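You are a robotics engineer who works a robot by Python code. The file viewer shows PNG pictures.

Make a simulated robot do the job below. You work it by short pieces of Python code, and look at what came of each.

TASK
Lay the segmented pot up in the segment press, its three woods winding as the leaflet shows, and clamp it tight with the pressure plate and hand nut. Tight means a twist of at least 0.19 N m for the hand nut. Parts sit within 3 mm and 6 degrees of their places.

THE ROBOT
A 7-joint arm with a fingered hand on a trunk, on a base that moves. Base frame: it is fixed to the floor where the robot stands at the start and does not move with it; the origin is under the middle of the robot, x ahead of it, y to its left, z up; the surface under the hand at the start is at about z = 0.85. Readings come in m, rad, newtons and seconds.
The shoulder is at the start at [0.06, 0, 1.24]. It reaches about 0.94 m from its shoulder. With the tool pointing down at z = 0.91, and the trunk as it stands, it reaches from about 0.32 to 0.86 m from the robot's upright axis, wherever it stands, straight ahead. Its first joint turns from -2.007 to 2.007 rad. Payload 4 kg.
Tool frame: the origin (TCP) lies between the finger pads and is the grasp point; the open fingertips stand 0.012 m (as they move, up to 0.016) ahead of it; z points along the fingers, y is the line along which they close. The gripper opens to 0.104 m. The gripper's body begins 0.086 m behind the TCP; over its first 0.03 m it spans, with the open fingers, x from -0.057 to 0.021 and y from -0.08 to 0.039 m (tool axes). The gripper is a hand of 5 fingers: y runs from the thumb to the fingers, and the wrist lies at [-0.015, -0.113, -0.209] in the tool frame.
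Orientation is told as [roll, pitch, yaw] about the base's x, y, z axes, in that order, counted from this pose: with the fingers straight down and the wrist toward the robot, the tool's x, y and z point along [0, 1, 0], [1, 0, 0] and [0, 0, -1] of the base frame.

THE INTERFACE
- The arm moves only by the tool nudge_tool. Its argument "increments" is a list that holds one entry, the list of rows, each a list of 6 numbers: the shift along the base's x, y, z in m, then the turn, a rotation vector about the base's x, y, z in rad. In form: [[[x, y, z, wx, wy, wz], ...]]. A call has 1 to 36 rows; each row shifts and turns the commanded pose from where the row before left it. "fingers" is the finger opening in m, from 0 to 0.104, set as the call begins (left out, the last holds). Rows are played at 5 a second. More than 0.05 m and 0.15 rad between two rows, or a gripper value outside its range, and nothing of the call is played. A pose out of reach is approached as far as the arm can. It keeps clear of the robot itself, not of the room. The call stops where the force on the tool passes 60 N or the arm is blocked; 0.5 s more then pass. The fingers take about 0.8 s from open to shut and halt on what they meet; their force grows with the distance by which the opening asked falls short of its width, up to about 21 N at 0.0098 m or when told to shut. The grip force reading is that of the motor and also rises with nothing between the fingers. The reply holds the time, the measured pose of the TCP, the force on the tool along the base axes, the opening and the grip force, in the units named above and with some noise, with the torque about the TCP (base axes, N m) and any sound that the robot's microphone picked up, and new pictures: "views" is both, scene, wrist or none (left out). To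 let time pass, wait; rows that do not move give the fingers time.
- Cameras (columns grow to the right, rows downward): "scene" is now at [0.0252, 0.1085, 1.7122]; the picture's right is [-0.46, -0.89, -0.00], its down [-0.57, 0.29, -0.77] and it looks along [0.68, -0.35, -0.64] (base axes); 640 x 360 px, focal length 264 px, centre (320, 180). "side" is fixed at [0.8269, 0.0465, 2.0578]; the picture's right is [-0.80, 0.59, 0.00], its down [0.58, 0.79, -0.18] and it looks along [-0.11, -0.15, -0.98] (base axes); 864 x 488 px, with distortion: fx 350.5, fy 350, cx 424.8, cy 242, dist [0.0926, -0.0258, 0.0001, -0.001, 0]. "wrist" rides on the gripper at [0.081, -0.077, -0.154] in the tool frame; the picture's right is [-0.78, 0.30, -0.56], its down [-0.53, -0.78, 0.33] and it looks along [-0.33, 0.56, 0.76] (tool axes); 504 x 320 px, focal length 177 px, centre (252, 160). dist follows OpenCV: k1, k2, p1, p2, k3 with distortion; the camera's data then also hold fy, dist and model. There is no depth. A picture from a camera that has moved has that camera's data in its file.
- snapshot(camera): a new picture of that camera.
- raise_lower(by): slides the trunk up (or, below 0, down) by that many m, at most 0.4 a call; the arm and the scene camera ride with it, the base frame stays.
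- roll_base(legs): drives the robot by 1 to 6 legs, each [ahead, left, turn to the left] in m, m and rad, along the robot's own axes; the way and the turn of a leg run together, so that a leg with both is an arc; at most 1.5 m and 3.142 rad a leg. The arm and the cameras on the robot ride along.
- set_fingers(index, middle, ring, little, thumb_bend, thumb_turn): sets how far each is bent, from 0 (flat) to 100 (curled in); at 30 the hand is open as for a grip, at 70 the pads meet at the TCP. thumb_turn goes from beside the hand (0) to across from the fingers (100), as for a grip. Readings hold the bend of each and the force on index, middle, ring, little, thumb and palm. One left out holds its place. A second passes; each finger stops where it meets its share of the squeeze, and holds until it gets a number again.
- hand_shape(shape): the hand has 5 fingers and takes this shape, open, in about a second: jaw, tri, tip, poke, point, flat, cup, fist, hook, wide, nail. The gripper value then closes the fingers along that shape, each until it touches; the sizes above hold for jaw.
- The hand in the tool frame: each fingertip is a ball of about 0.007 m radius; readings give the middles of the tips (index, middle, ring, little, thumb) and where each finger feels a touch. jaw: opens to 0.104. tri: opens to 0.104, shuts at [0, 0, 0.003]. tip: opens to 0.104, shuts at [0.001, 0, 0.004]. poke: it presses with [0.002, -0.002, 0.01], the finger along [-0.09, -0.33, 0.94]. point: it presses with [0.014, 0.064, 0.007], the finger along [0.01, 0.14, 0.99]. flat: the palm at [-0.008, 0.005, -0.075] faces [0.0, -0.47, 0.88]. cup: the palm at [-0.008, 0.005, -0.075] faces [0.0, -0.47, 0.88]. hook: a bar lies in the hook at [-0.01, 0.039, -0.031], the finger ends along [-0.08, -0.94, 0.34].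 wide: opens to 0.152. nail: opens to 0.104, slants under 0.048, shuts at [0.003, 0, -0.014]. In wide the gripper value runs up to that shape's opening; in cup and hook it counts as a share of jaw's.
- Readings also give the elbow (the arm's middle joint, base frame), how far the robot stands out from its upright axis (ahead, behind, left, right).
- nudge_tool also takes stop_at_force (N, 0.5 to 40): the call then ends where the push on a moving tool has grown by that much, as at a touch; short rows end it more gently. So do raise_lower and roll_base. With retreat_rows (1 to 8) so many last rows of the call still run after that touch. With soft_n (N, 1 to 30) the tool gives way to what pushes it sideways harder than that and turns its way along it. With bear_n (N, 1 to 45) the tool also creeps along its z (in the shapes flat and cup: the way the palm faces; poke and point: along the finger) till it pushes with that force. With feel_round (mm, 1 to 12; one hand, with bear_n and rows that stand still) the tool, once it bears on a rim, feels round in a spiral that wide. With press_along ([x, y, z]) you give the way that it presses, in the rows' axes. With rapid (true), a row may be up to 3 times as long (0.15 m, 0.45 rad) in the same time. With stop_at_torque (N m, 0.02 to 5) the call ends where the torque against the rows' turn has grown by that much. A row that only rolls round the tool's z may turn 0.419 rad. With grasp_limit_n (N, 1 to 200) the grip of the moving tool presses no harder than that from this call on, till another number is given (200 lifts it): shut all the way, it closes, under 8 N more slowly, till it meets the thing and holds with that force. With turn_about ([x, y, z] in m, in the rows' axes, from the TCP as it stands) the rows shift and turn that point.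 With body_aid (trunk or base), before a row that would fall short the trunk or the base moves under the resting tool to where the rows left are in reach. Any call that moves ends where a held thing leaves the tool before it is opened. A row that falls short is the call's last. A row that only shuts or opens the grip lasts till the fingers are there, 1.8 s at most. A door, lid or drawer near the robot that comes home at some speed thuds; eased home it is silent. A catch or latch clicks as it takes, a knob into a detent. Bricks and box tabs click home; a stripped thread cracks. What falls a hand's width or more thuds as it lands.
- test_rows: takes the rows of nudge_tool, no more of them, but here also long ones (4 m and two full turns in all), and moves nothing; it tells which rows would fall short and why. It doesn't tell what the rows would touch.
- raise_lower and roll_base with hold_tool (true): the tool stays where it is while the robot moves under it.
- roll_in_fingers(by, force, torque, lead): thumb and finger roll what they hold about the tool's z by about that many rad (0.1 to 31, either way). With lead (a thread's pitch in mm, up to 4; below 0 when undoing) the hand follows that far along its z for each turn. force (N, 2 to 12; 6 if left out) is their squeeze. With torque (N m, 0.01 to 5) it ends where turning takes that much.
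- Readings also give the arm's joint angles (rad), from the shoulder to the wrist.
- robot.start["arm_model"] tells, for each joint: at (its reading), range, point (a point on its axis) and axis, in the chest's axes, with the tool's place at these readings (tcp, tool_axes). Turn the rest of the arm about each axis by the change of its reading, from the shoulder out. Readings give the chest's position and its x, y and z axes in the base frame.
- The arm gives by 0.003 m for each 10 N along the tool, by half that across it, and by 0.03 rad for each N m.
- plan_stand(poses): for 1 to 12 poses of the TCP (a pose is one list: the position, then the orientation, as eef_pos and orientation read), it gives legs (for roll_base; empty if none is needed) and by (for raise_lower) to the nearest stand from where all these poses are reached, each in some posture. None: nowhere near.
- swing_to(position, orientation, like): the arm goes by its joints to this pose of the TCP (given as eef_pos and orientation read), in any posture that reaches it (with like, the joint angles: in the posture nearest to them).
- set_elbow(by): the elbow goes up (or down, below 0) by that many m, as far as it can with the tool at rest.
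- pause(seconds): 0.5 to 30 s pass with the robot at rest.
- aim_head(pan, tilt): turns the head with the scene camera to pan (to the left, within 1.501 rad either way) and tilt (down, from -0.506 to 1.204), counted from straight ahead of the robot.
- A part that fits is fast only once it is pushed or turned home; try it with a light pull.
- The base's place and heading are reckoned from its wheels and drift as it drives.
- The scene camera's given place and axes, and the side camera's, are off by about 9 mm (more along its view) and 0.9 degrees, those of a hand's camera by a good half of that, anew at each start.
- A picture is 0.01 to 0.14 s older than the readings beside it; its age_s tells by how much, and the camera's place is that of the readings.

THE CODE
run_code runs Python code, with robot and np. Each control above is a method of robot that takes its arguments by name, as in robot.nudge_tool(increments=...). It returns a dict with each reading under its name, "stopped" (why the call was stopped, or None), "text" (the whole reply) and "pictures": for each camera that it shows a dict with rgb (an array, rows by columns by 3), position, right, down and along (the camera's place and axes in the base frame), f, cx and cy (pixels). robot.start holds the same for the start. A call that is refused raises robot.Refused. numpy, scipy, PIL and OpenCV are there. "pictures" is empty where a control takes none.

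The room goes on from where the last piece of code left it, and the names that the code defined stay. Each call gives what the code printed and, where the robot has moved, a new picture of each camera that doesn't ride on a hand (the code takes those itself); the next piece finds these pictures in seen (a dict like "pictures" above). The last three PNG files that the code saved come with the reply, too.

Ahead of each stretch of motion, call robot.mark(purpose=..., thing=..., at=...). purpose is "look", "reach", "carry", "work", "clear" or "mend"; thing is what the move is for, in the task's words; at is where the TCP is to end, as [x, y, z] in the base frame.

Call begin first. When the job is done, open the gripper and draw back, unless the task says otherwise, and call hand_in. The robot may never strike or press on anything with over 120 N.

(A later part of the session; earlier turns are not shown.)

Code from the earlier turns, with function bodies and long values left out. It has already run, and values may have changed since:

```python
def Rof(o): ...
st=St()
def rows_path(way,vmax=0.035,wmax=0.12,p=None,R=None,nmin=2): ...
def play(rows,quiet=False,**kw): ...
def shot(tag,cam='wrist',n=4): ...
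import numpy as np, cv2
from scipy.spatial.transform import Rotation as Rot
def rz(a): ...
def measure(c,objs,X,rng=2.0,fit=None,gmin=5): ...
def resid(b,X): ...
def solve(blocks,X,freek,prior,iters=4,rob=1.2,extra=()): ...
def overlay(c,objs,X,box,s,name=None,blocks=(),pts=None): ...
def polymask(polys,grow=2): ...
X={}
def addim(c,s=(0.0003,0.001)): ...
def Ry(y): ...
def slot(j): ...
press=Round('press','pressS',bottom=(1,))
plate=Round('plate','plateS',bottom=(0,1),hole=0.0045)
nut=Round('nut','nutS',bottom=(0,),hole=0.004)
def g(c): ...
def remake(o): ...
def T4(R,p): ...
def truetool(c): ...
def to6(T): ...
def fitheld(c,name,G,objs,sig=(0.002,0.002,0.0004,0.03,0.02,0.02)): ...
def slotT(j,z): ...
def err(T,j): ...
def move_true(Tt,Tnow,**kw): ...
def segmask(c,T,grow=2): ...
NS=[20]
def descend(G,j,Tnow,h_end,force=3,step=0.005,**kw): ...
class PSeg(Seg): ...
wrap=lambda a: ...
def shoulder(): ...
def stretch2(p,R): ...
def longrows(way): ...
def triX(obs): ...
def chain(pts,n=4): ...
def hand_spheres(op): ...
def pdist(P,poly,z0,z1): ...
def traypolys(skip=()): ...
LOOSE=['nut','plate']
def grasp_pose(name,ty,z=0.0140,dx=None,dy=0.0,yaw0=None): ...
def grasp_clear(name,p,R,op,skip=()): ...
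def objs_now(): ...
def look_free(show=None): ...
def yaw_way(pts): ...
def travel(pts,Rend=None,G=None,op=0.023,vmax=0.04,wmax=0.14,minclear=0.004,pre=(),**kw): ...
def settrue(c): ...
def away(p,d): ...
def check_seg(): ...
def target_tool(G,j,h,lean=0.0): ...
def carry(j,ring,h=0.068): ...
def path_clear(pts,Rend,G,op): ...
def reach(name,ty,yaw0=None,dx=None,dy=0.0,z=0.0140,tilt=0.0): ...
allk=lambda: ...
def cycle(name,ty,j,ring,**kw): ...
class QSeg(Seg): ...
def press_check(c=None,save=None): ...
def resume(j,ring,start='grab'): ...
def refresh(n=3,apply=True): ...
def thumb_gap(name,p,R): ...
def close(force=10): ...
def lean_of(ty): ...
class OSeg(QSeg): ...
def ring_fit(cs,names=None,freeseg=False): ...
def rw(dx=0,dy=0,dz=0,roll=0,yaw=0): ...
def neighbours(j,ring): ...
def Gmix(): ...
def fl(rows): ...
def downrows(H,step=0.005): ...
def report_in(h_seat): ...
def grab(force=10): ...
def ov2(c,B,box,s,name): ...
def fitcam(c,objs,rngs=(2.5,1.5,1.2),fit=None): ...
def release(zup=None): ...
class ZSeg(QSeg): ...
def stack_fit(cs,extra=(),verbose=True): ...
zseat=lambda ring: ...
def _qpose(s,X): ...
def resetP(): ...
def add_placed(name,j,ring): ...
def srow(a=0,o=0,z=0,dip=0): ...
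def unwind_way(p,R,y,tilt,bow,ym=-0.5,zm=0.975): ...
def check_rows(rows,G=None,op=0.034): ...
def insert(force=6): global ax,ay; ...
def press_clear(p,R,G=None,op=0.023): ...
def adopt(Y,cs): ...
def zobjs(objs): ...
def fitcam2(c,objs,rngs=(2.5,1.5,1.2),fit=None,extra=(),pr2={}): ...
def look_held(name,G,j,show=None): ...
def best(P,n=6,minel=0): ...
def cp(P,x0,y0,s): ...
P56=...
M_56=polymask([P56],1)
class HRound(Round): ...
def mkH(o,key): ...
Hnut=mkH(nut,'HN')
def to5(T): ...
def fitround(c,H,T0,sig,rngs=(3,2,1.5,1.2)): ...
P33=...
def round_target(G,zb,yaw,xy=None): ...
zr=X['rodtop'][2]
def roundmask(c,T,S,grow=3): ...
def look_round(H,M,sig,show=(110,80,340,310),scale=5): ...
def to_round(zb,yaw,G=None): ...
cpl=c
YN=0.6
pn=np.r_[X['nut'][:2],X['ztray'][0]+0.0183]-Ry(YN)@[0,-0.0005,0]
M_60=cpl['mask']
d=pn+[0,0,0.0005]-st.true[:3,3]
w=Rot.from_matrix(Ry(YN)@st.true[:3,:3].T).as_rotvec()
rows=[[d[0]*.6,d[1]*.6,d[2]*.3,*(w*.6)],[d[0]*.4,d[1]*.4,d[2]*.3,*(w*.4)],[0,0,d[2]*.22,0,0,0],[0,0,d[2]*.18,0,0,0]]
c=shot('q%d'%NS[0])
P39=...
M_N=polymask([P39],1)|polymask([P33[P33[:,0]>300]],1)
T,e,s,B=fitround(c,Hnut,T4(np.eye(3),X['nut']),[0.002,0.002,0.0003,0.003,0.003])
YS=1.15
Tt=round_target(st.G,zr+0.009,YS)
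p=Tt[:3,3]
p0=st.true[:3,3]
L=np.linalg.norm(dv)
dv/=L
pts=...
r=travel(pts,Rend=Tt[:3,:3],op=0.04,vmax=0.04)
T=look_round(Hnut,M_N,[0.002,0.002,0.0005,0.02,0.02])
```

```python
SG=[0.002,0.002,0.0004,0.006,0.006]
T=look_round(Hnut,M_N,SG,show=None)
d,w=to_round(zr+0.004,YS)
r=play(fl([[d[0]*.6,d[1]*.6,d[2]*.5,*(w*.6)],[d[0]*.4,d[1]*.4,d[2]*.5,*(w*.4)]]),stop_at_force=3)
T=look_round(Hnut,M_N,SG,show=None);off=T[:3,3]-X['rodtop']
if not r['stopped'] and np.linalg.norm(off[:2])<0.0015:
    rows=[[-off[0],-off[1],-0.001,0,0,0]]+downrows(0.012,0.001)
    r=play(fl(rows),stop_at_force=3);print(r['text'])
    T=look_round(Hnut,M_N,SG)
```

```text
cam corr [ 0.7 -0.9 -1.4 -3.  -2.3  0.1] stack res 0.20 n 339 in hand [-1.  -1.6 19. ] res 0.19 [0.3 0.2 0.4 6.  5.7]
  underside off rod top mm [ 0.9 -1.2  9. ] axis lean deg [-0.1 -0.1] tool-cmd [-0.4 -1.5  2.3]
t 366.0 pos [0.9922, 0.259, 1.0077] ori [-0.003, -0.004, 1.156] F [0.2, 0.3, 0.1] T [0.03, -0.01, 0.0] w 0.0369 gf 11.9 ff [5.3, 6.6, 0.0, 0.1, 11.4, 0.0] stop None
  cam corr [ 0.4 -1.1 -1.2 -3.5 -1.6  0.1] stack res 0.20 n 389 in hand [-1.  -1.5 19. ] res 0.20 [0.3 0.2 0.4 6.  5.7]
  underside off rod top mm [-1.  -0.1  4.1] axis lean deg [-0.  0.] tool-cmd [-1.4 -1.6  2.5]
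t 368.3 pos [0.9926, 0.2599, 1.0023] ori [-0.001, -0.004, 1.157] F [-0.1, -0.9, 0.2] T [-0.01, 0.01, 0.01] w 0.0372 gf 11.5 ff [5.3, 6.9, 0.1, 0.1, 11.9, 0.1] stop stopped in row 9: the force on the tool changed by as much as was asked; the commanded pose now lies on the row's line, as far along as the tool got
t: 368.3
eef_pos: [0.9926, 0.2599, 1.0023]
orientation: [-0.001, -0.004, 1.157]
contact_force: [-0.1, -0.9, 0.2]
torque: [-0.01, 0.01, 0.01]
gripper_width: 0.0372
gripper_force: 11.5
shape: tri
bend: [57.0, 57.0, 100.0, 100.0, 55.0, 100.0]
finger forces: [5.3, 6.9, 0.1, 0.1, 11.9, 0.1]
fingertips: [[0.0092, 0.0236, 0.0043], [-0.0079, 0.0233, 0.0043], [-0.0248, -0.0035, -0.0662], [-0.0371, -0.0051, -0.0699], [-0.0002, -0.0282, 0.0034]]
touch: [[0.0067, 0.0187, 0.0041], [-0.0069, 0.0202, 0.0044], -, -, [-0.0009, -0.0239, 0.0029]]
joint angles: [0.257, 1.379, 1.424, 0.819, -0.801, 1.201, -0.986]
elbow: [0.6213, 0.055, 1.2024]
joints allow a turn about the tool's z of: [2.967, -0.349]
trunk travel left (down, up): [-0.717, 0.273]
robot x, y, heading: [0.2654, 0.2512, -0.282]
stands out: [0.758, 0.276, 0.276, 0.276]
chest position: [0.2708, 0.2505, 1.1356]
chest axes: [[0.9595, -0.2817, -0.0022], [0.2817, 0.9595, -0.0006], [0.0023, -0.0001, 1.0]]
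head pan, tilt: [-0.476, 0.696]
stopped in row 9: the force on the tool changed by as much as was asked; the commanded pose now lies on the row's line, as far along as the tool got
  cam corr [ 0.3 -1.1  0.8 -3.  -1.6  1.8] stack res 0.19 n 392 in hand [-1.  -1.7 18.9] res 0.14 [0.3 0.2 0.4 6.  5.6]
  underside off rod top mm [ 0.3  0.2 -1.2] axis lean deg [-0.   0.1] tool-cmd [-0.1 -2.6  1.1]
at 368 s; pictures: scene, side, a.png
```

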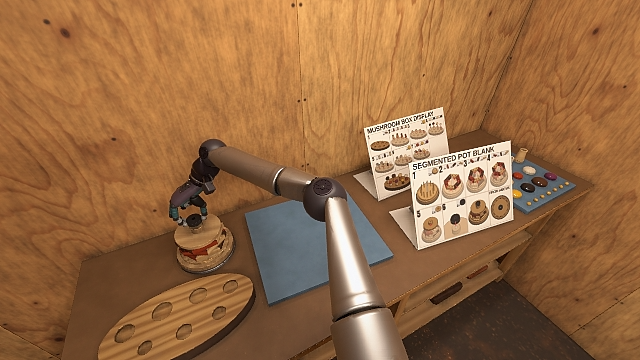

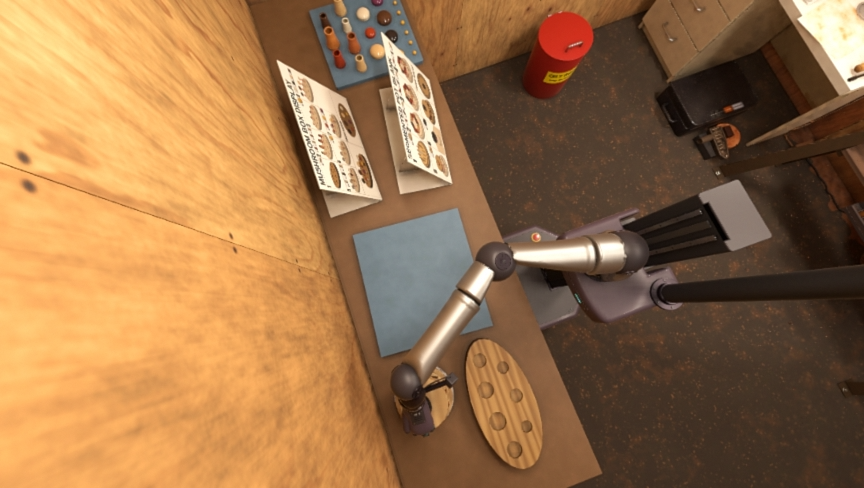

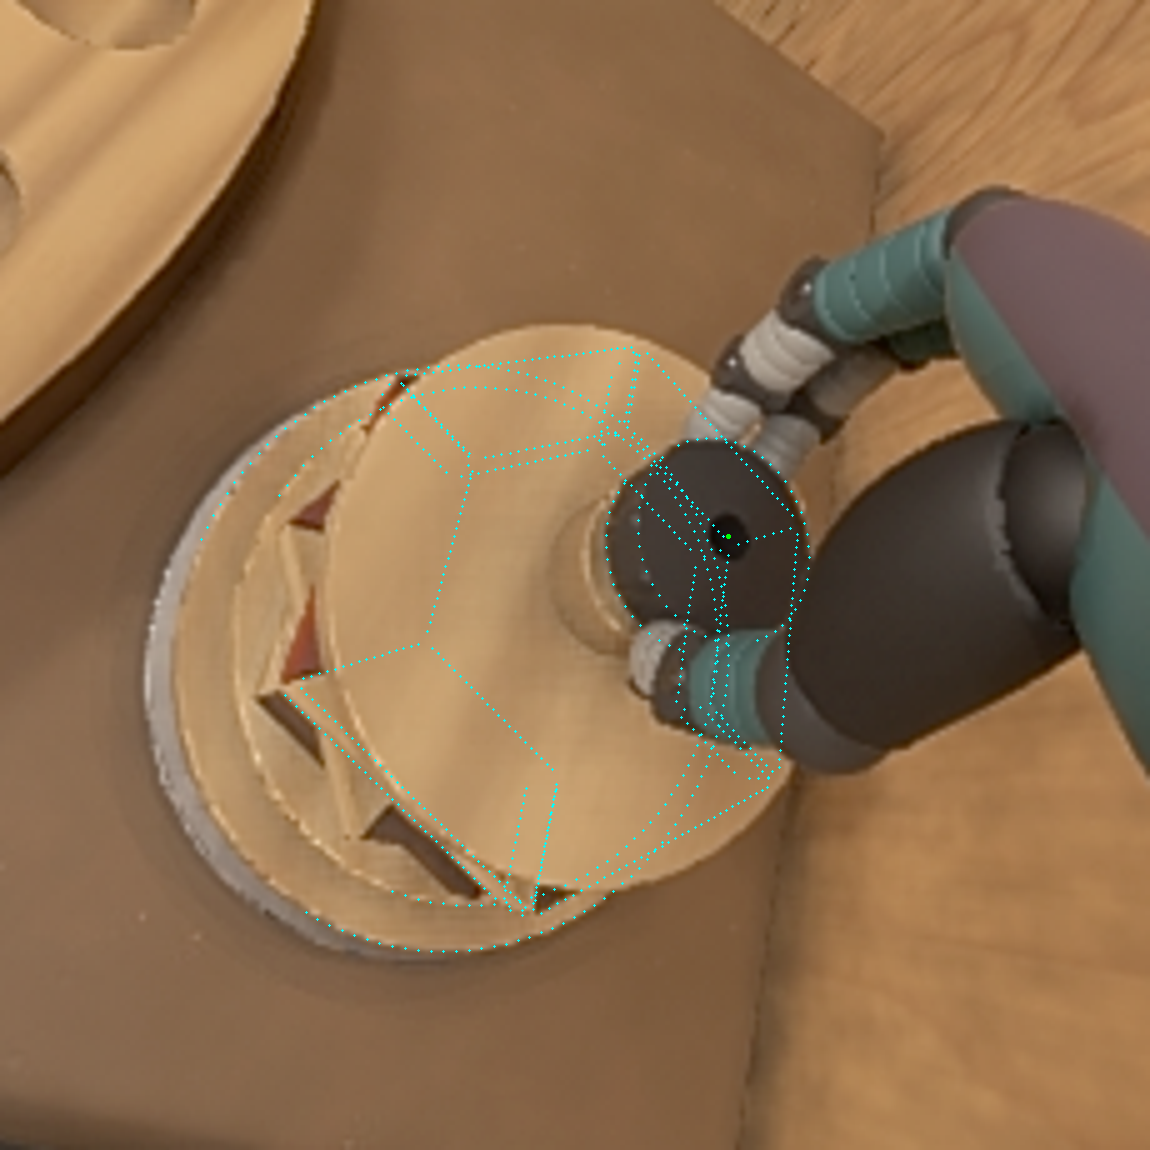

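```python
def turnrows(ang,step=0.14,dz=0.0,centre=None):
    """rows that turn the tool by ang about the upright through the nut's middle"""
    n=int(np.ceil(abs(ang)/step+1.0));w=np.ones(n)
    if n>=4: w[0]=w[-1]=0.5
    w/=w.sum();o=(st.true[:3,:3]@(st.G2[:3,3] if centre is None else centre))*[1,1,0];rows=[]
    for a in w:
        o2=rz(ang*a)@o;rows.append([*(o-o2+[0,0,dz*a]),0,0,ang*a]);o=o2
    return fl(rows)
rows=turnrows(-2.3);print(len(rows),robot.test_rows(increments=[rows])['text'].split('\nfingertips')[0])
robot.mark(purpose='work',thing='hand nut',at=[float(v) for v in st.true[:3,3]])
r=play(rows,bear_n=3,stop_at_torque=0.2);st.yaw=r['orientation'][2];print(r['text'])
T=look_round(Hnut,M_N,SG)
```

```text
18 every row is in reach
t 372.4 pos [0.9951, 0.2558, 1.001] ori [0.0, -0.001, -1.14] F [-0.9, 1.7, 2.9] T [0.0, -0.01, 0.04] w 0.0363 gf 11.9 ff [3.7, 6.0, 0.1, 0.0, 12.0, 0.0] stop None
t: 372.4
eef_pos: [0.9951, 0.2558, 1.001]
orientation: [0.0, -0.001, -1.14]
contact_force: [-0.9, 1.7, 2.9]
torque: [0.0, -0.01, 0.04]
gripper_width: 0.0363
gripper_force: 11.9
shape: tri
bend: [58.0, 57.0, 100.0, 100.0, 55.0, 100.0]
finger forces: [3.7, 6.0, 0.1, 0.0, 12.0, 0.0]
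fingertips: [[0.0097, 0.0221, 0.0043], [-0.0097, 0.0245, 0.004], [-0.0248, -0.0035, -0.0662], [-0.0371, -0.0051, -0.0699], [-0.0002, -0.0302, 0.0027]]
touch: [[0.0083, 0.0179, 0.0037], [-0.0089, 0.0187, 0.0042], -, -, [-0.0017, -0.0249, 0.0031]]
joint angles: [-0.333, 0.991, 0.314, 0.955, -0.965, 1.234, 1.698]
elbow: [0.619, 0.246, 1.3289]
joints allow a turn about the tool's z of: [0.524, -2.618]
trunk travel left (down, up): [-0.717, 0.273]
robot x, y, heading: [0.2654, 0.2512, -0.282]
stands out: [0.743, 0.276, 0.351, 0.276]
chest position: [0.2708, 0.2515, 1.1359]
chest axes: [[0.9595, -0.2817, -0.0017], [0.2817, 0.9595, -0.0016], [0.0021, 0.0011, 1.0]]
head pan, tilt: [-0.476, 0.696]
  cam corr [ 0.8 -0.7  0.3  2.2  1.9 -3.6] stack res 0.21 n 304 in hand [-1.6 -2.6 18.8] res 0.27 [0.2 0.4 0.4 5.8 5.9]
  underside off rod top mm [ 0.  -0.3 -2. ] axis lean deg [0.2 0.1] tool-cmd [ 0.  -2.6  1.4]
at 372 s; pictures: scene, side, a.png
```

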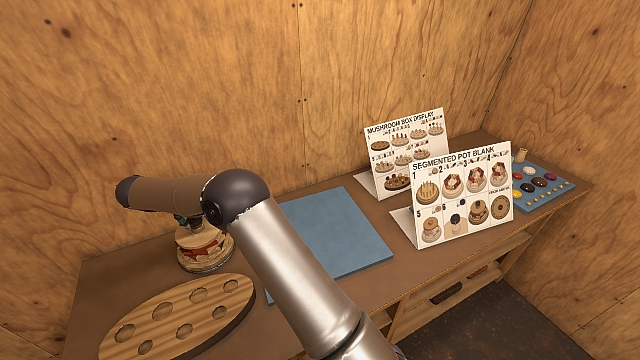

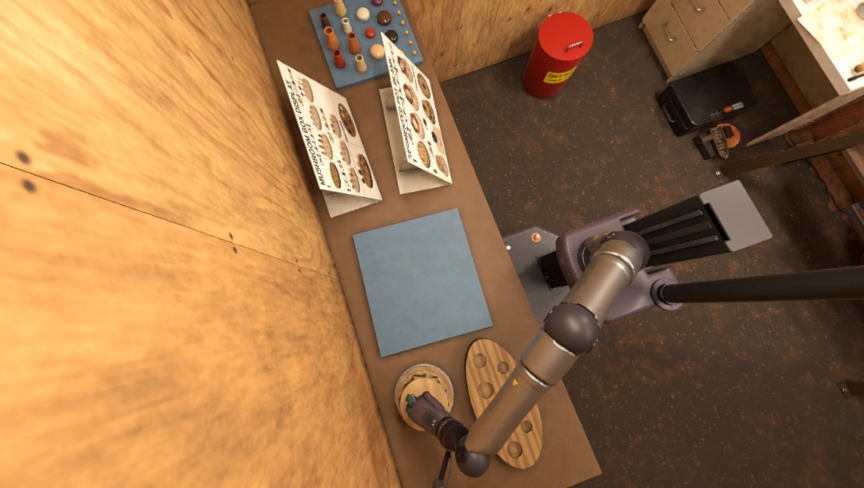

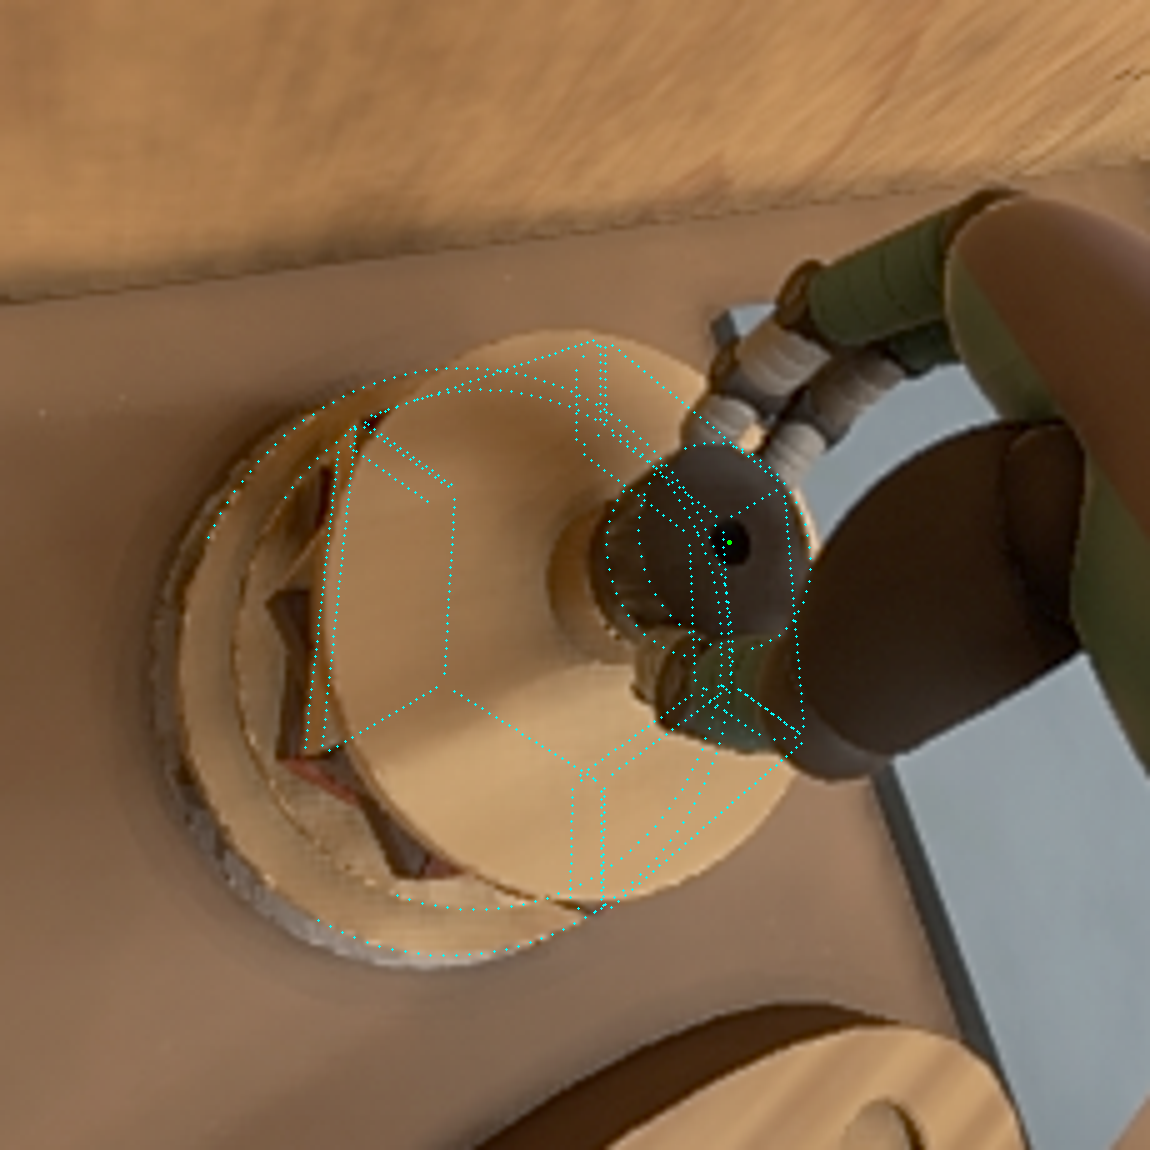

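```python
r=play(fl([[-0.0002,0.0004,0.0009,0,0,0],[-0.0002,0.0004,0.0008,0,0,0],[0,0,0.0007,0,0,0]])+[[0.]*6]*2,stop_at_force=6);print(r.get('mean force'),r['eef_pos'],r['fingertips'])
T=look_round(Hnut,M_N,SG,show=None)
```

```text
t 373.6 pos [0.9944, 0.2555, 1.0015] ori [-0.002, 0.0, -1.142] F [-1.8, 0.5, -0.8] T [0.01, 0.03, 0.05] w 0.0366 gf 11.6 ff [4.9, 7.6, 0.0, 0.0, 11.2, 0.1] stop None
[-0.91, -0.23, 0.34] [0.9944, 0.2555, 1.0015] [[0.008, 0.0239, 0.0041], [-0.0089, 0.0243, 0.0045], [-0.0248, -0.0035, -0.0662], [-0.0371, -0.0051, -0.0699], [-0.0009, -0.0293, 0.0033]]
  cam corr [ 0.4 -0.1  0.2  2.5  1.2 -2.4] stack res 0.21 n 301 in hand [-1.  -1.8 18.8] res 0.31 [0.2 0.4 0.4 5.8 5.9]
  underside off rod top mm [ 0.2 -0.3 -1.6] axis lean deg [0.2 0.2] tool-cmd [-0.3 -2.9 -0.6]
at 374 s; pictures: scene, side
```

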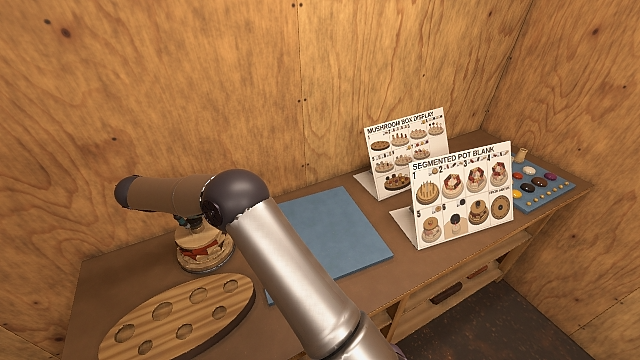

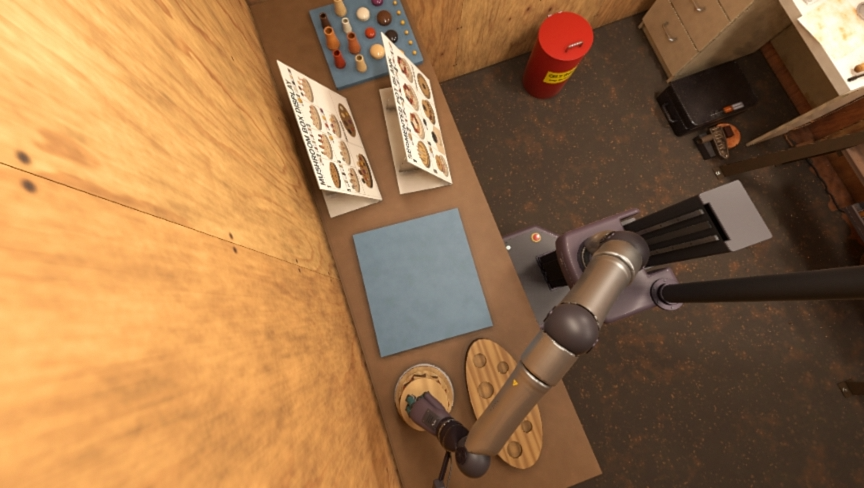

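```python
r=play(fl([[0,0,0.0007,0,0,0],[0,0,0.0006,0,0,0]])+[[0.]*6]*3,stop_at_force=4);print(r.get('mean force'),r['eef_pos'],r['fingertips'])
T=look_round(Hnut,M_N,SG,show=None)
```

```text
t 374.8 pos [0.9944, 0.2558, 1.0019] ori [-0.002, 0.002, -1.142] F [-2.0, -1.3, -2.4] T [-0.03, 0.05, 0.09] w 0.0368 gf 12.0 ff [4.5, 7.4, 0.0, 0.1, 10.9, 0.0] stop None
[-1.37, -0.93, -2.27] [0.9944, 0.2558, 1.0019] [[0.008, 0.0239, 0.0041], [-0.0089, 0.0247, 0.0037], [-0.0248, -0.0035, -0.0662], [-0.0371, -0.0051, -0.0699], [-0.0009, -0.0293, 0.0033]]
  cam corr [ 0.3  0.   0.2  2.3  1.3 -1.9] stack res 0.22 n 305 in hand [-1.  -1.4 18.8] res 0.22 [0.3 0.4 0.4 5.9 5.9]
  underside off rod top mm [ 0.3 -0.2 -1.4] axis lean deg [0.2 0.1] tool-cmd [-0.5 -2.5 -1.6]
at 375 s; pictures: scene, side
```

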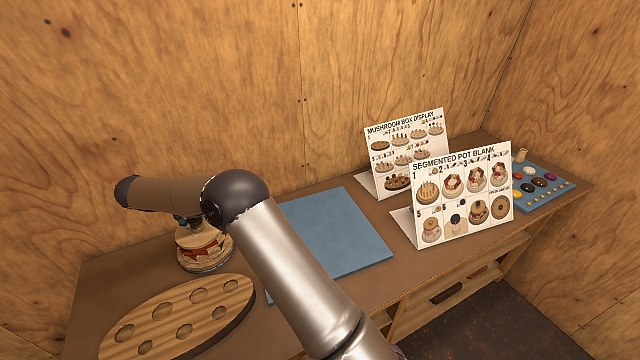

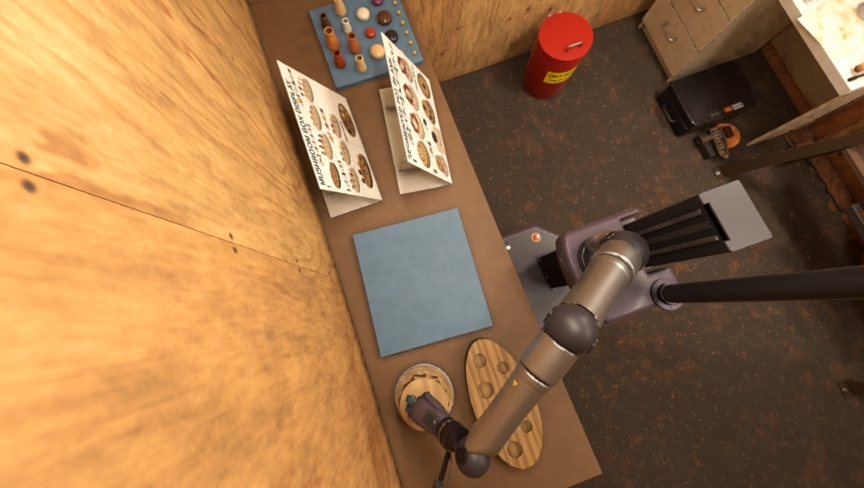

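```python
X['nut0']=X['nut'].copy();X['nut']=np.r_[X['rodtop'][:2],zr-0.0016];LOOSE.append('nut')
YR=-0.3;pc=np.r_[X['rodtop'][:2],X['nut'][2]+0.018]-Ry(YR)@[0.0005,-0.0005,0]
robot.mark(purpose='reach',thing='hand nut',at=[float(v) for v in pc])
p0=st.true[:3,3].copy();way=[(p0+[0,0,0.002],st.true[:3,:3]),(np.r_[pc[:2],pc[2]+0.025],Ry(YR))]
rows=[[0,0,-0.0008,0,0,0]]+rows_path(way[1:],0.04,0.14,p=p0+[0,0,0.0008],R=st.true[:3,:3])
r=play(fl(rows),fingers=0.058);st.yaw=YR
r=robot.hand_shape(shape='tip');st.r=r;print(r['text'])
NS[0]+=1;c=shot('q%d'%NS[0]);addim(c,(0.0008,0.002))
overlay(g(c),[nut,plate],X,(130,60,400,310),4,'a.png')
```

```text
t 378.0 pos [0.994, 0.2567, 1.0268] ori [0.001, 0.001, -0.313] F [0.6, -0.1, -0.1] T [0.03, 0.02, -0.02] w 0.0582 gf 0.1 ff [0.0, 0.1, 0.0, 0.0, 0.0, 0.0] stop None
t: 378.9
eef_pos: [0.9941, 0.2565, 1.027]
orientation: [0.003, 0.001, -0.314]
contact_force: [0.2, -0.2, 0.0]
torque: [-0.02, 0.03, 0.0]
gripper_width: 0.0978
gripper_force: 0.0
shape: tip
bend: [31.0, 91.0, 95.0, 96.0, 30.0, 97.0]
finger forces: [0.0, 0.1, 0.1, 0.0, 0.0, 0.0]
fingertips: [[0.0003, 0.0582, 0.0023], [-0.0082, -0.0047, -0.0437], [-0.0245, -0.0068, -0.055], [-0.036, -0.007, -0.0617], [-0.0001, -0.0587, 0.0011]]
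joint angles: [-0.042, 0.82, 0.548, 1.272, -1.016, 0.707, 1.009]
elbow: [0.5748, 0.1696, 1.3764]
trunk travel left (down, up): [-0.717, 0.273]
robot x, y, heading: [0.2654, 0.2512, -0.282]
stands out: [0.761, 0.276, 0.276, 0.276]
chest position: [0.2723, 0.2515, 1.1381]
chest axes: [[0.9595, -0.2817, -0.002], [0.2817, 0.9595, -0.0011], [0.0022, 0.0005, 1.0]]
head pan, tilt: [-0.476, 0.696]
at 379 s; pictures: scene, side, a.png
```

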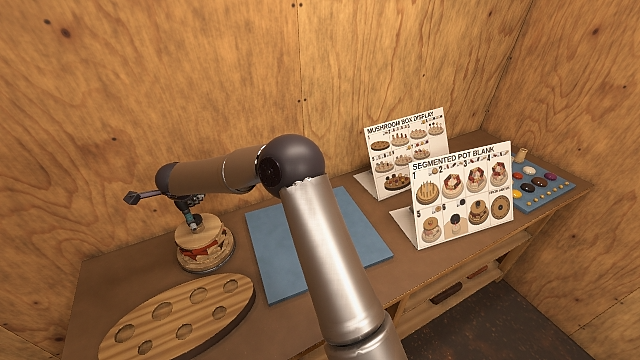

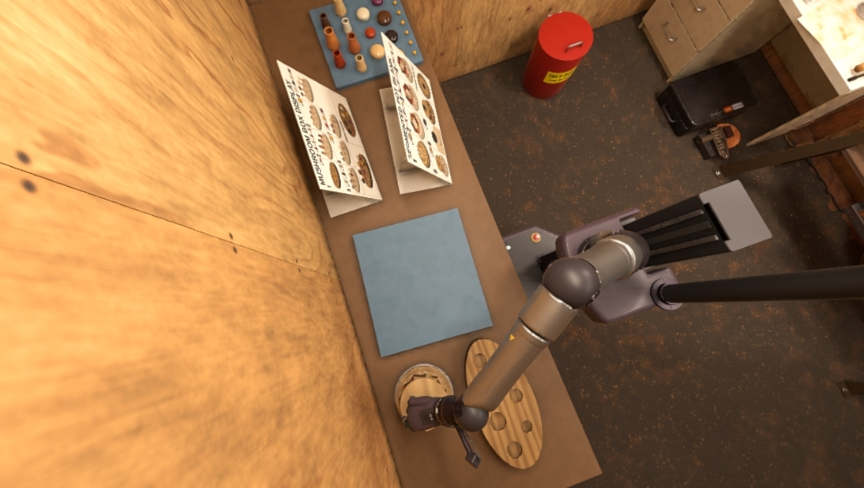

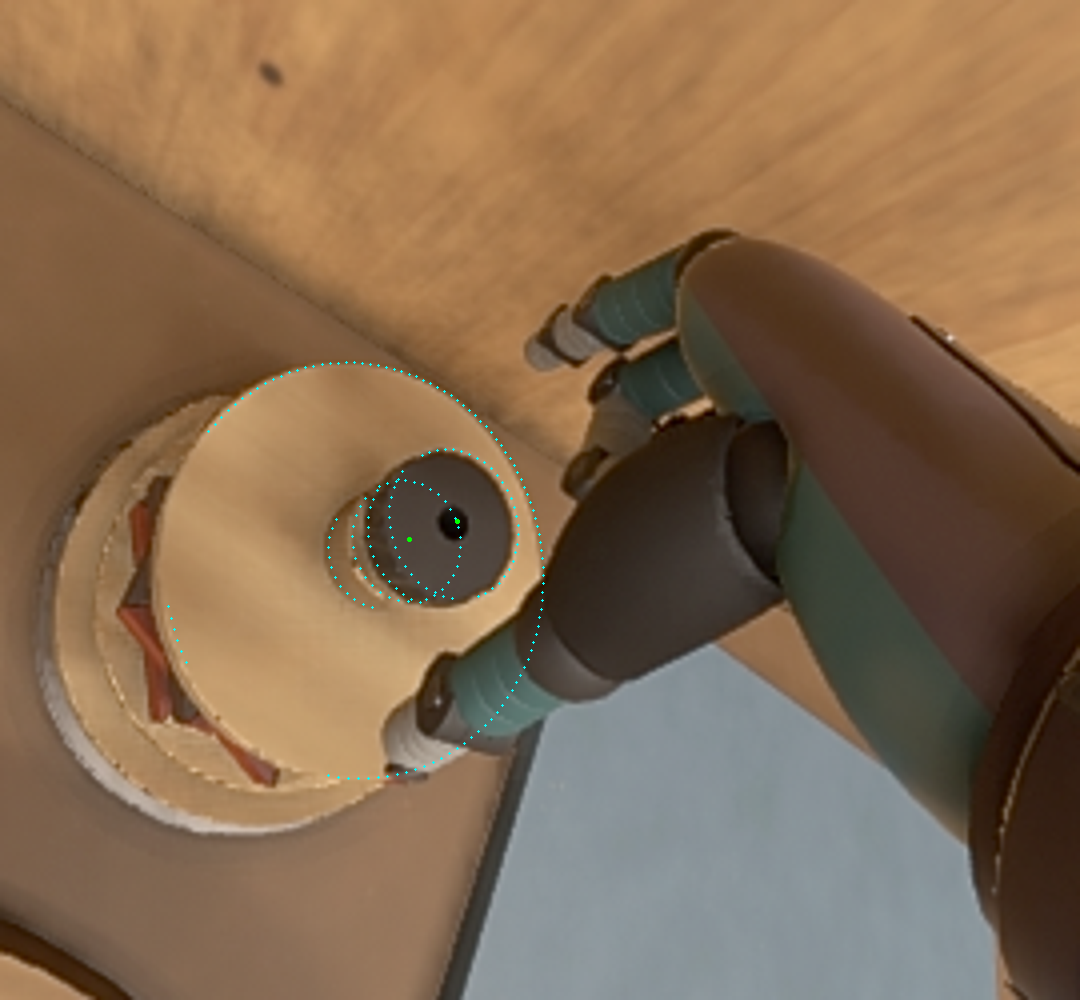

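```python
PT=cp([(515,350),(540,305),(590,265),(665,240),(740,220),(830,255),(920,305),(1080,410),(1500,600),(1500,1040),(985,1040),(965,850),(870,770),(775,620),(640,700),(560,720),(500,765),(400,790),(375,745),(415,660),(510,610),(545,540),(550,480),(580,380),(535,380)],130,60,4)
M_T=polymask([PT],1)
def look_nut(c,M,show=None):
    c['mask']=M;c['objs']=objs_now()
    B=fitcam2(c,c['objs'],fit=[o.name for o in c['objs'] if o.name!='nut']);m=np.r_[X['rodtop'][:2],X['nut'][2]]
    for rng in (3,2,1.5,1.2):
        Bn=measure(c,[nut],X,rng);s=solve(Bn,X,['nut'],{'nut':(m,[0.0003,0.0003,0.004])},iters=2,rob=1.5)
    settrue(c);st.c=c
    print('  cam corr',np.round(X['n_'+c['tag']]*1000,1),'res %.2f'%np.median(np.abs(np.concatenate([resid(b,X) for b in B]))),'nut off rod top',np.round((X['nut']-X['rodtop'])*1000,1),'+- %.1f'%(s['nut'][2]*1000),'gap to hub %.1f'%((X['nut'][2]-X['plate'][2]-0.0306)*1000),'nut in tool',np.round(np.linalg.inv(st.true)[:3]@np.r_[X['nut'],1]*1000,1))
    if show: overlay(g(c),[nut,plate,press],X,(110,80,340,310),5,show)
look_nut(c,M_T)
pc=np.r_[X['rodtop'][:2],X['nut'][2]+0.0175]-Ry(YR)@[0.0003,-0.0005,0]
d=pc-st.true[:3,3];w=Rot.from_matrix(Ry(YR)@st.true[:3,:3].T).as_rotvec();print(d,w)
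rows=[[d[0]*.6,d[1]*.6,d[2]*.3,*(w*.6)],[d[0]*.4,d[1]*.4,d[2]*.3,*(w*.4)],[0,0,d[2]*.22,0,0,0],[0,0,d[2]*.18,0,0,0]]
r=play(fl(rows),fingers=0.054,stop_at_force=5)
NS[0]+=1;c=shot('q%d'%NS[0]);addim(c,(0.0008,0.002));M_R=M_N|M_56;look_nut(c,M_R,'b.png')
robot.mark(purpose='work',thing='hand nut',at=[float(v) for v in pc])
t0=r['t'];r=robot.roll_in_fingers(by=6.3,lead=1.5,torque=0.15,force=6);st.r=r;print(r['text'])
st.p=np.array(r['eef_pos'],float);st.R=Rof(r['orientation'])
NS[0]+=1;c=shot('q%d'%NS[0]);addim(c,(0.0008,0.002));look_nut(c,M_R,'a.png')
```

```text
cam corr [ 0.6  0.   0.8  0.3  2.6 -2.4] res 0.21 nut off rod top [-0.3 -0.3 -2.1] +- 0.4 gap to hub 7.3 nut in tool [-0.  -0.6 43.9]
[ 0.0001 -0.0001 -0.0264] [0.0022 0.0014 0.0112]
t 383.0 pos [0.9927, 0.256, 1.001] ori [-0.001, 0.002, -0.296] F [0.0, -0.3, -0.2] T [-0.02, -0.01, 0.03] w 0.0532 gf 0.1 ff [0.0, 0.1, 0.0, 0.0, 0.0, 0.0] stop None
  cam corr [ 0.1  0.2 -0.  -0.5  0.7 -2.2] res 0.22 nut off rod top [-0.1 -0.1 -1.6] +- 0.5 gap to hub 7.8 nut in tool [-0.7 -0.6 16.6]
t: 407.8
eef_pos: [0.9927, 0.2577, 0.9985]
orientation: [-0.001, 0.002, -0.296]
contact_force: [-0.2, -0.3, 0.9]
mean force: [0.12, -0.18, 0.31]
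torque: [-0.01, 0.0, 0.01]
gripper_width: 0.0414
gripper_force: 0.1
shape: tip
bend: [52.0, 95.0, 97.0, 99.0, 58.0, 100.0]
finger forces: [0.1, 0.0, 0.0, 0.0, 0.0, 0.0]
fingertips: [[0.0113, 0.0296, 0.0047], [-0.0092, -0.0034, -0.0509], [-0.0244, -0.0067, -0.0587], [-0.0358, -0.0075, -0.065], [-0.0102, -0.0294, 0.003]]
joint angles: [-0.059, 0.853, 0.513, 1.292, -1.045, 0.651, 1.038]
elbow: [0.5831, 0.1746, 1.3679]
trunk travel left (down, up): [-0.717, 0.273]
robot x, y, heading: [0.2654, 0.2512, -0.282]
stands out: [0.746, 0.276, 0.276, 0.276]
chest position: [0.2723, 0.2516, 1.1381]
chest axes: [[0.9595, -0.2816, -0.002], [0.2816, 0.9595, -0.0011], [0.0022, 0.0005, 1.0]]
head pan, tilt: [-0.476, 0.696]
fingers rolled: 6.336
strokes: 11
  cam corr [ 1.1  0.2  0.1  0.   3.  -3.9] res 0.28 nut off rod top [-0.2 -0.1 -4.2] +- 0.5 gap to hub 5.2 nut in tool [-1.  -0.8 17.9]
at 408 s; pictures: scene, side, b.png, a.png
```

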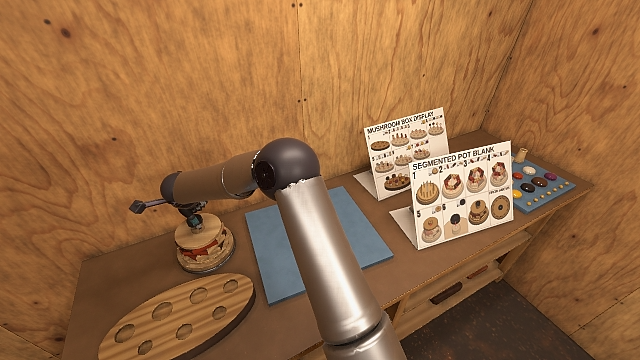

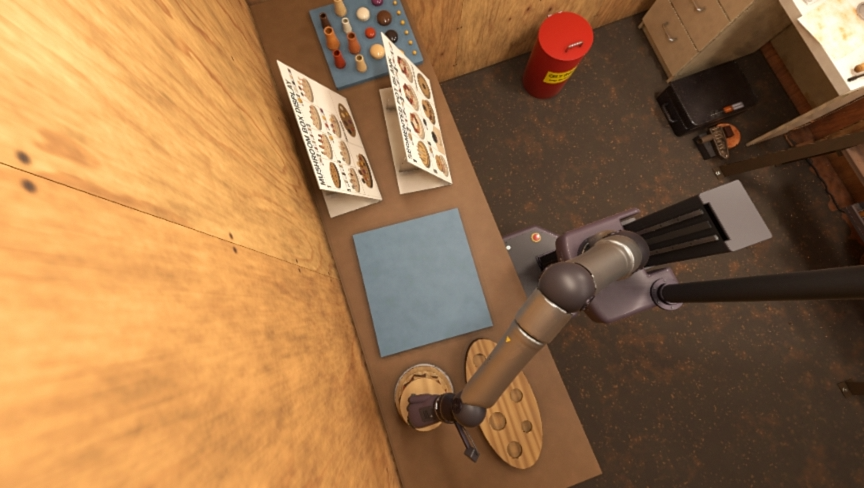

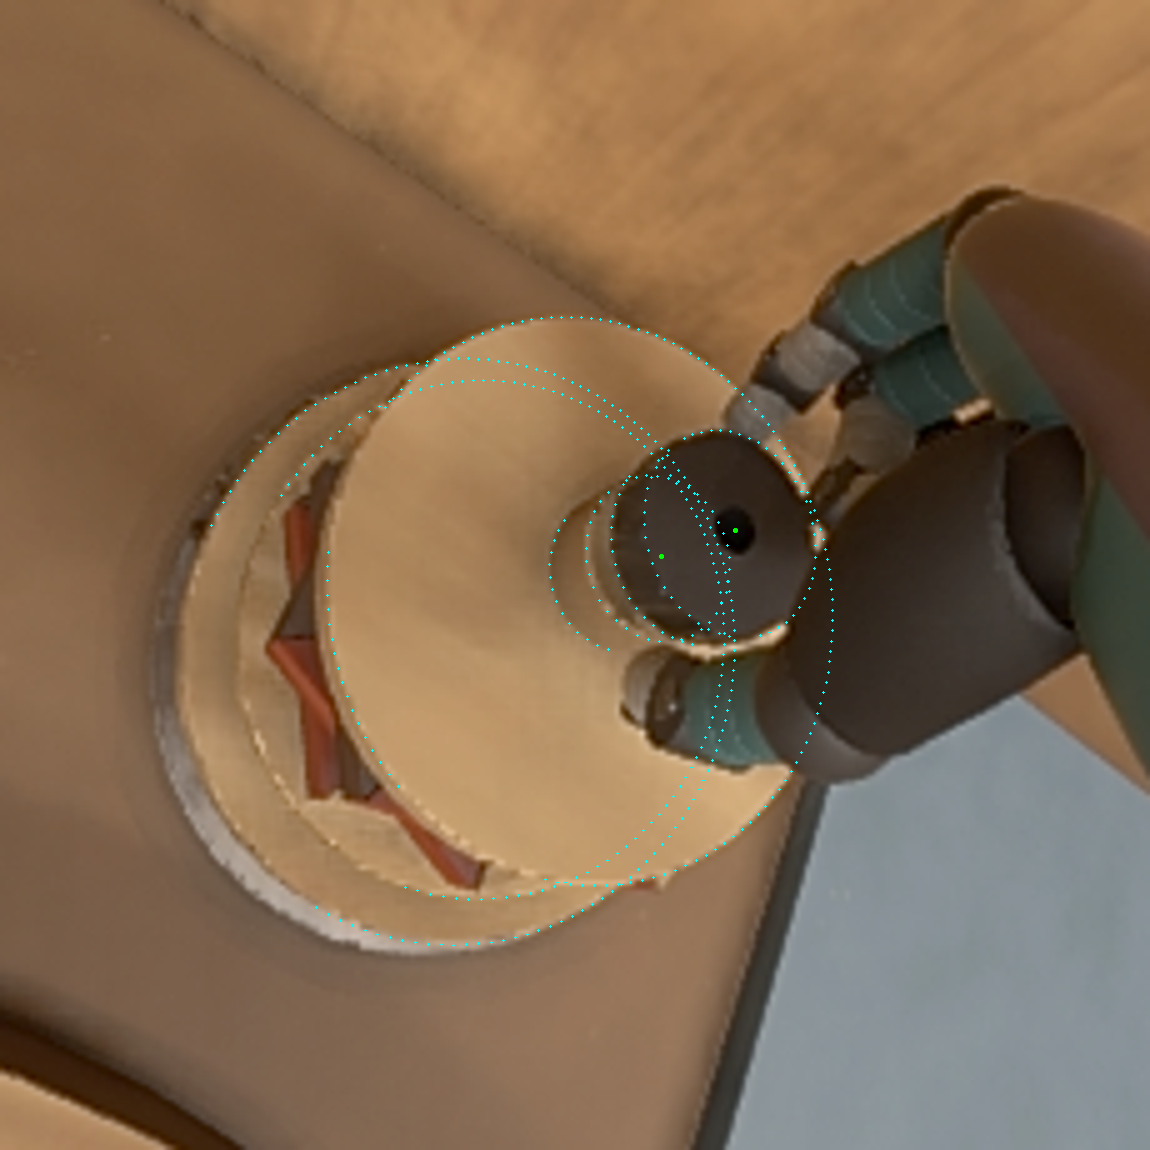

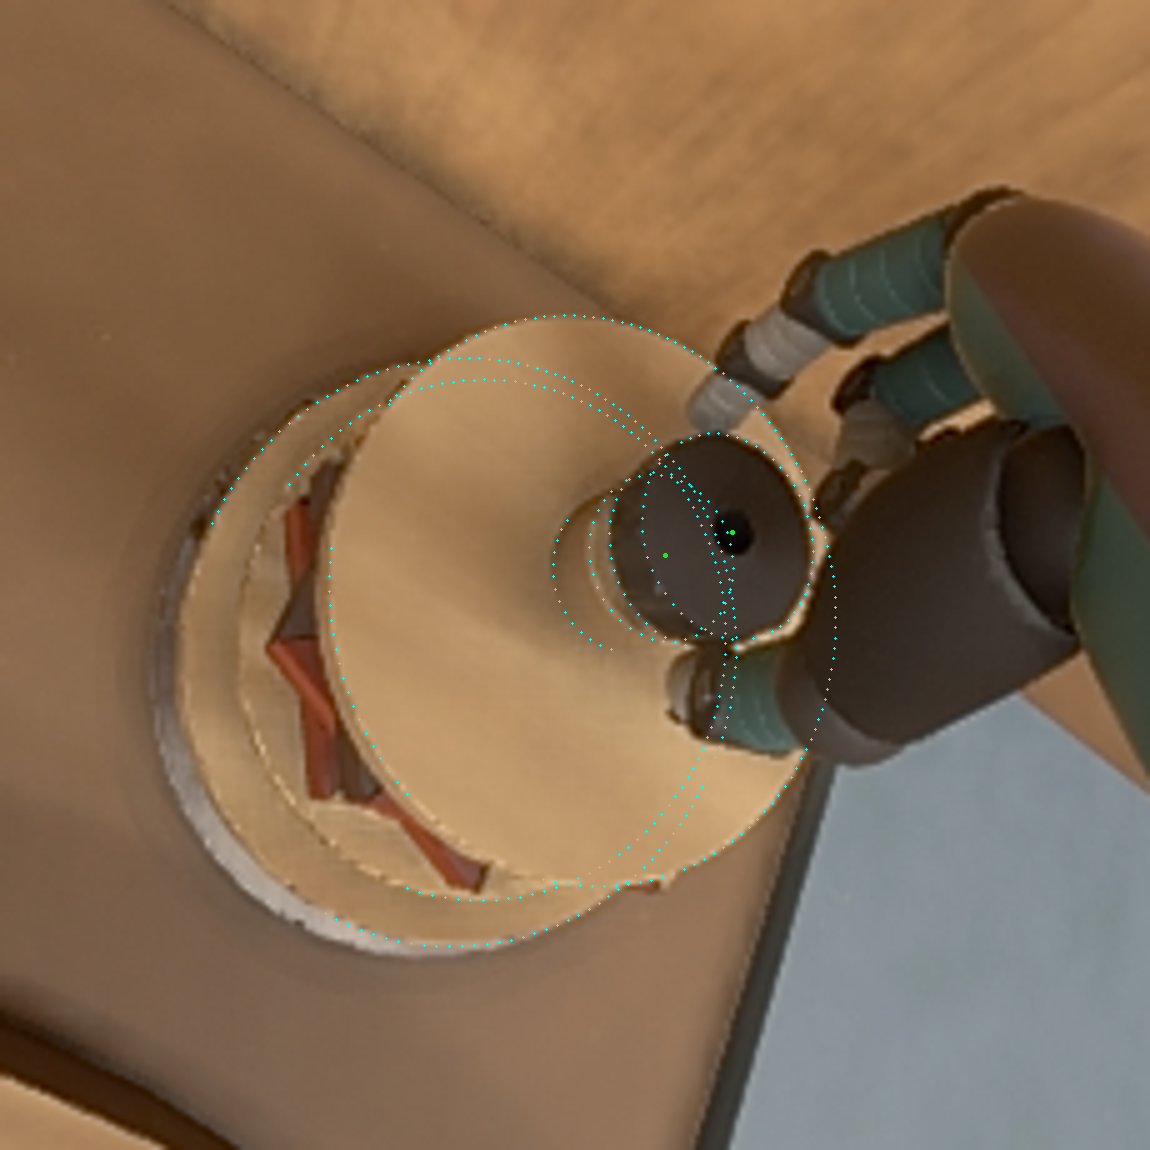

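```python
robot.mark(purpose='work',thing='hand nut',at=[float(pc[0]),float(pc[1]),float(pc[2]-0.007)])
r=robot.roll_in_fingers(by=17,lead=2.3,torque=0.28,force=6);st.r=r;print(r['text'])
st.p=np.array(r['eef_pos'],float);st.R=Rof(r['orientation'])
NS[0]+=1;c=shot('q%d'%NS[0]);addim(c,(0.0008,0.002));look_nut(c,M_R,'a.png')
```

```text
t: 464.6
eef_pos: [0.9934, 0.2563, 0.993]
orientation: [-0.009, 0.004, -1.251]
contact_force: [-0.1, -0.1, -0.1]
mean force: [0.09, -0.6, -0.06]
torque: [-0.02, -0.05, 0.01]
gripper_width: 0.0539
gripper_force: 0.0
shape: tip
bend: [49.0, 93.0, 95.0, 96.0, 49.0, 100.0]
finger forces: [0.0, 0.1, 0.0, 0.1, 0.0, 0.0]
fingertips: [[0.0002, 0.0338, 0.0038], [-0.0082, -0.0037, -0.047], [-0.0249, -0.007, -0.0557], [-0.0358, -0.0073, -0.0623], [0.0, -0.0339, 0.0027]]
joint angles: [-0.386, 1.03, 0.229, 0.885, -0.878, 1.295, 1.744]
elbow: [0.6243, 0.2635, 1.3187]
trunk travel left (down, up): [-0.717, 0.273]
robot x, y, heading: [0.2654, 0.2512, -0.282]
stands out: [0.735, 0.276, 0.361, 0.276]
chest position: [0.2725, 0.252, 1.1381]
chest axes: [[0.9595, -0.2817, -0.0021], [0.2817, 0.9595, -0.0015], [0.0024, 0.0009, 1.0]]
head pan, tilt: [-0.476, 0.696]
fingers rolled: 12.497
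strokes: 20
stopped: the twist at the wrist rose to the torque asked for
  cam corr [ 0.4  0.1  0.   2.7  3.5 -2.2] res 0.23 nut off rod top [-0.2  0.1 -6.8] +- 0.5 gap to hub 2.6 nut in tool [ 0.2 -2.3 15.6]
at 465 s; pictures: scene, side, a.png
```

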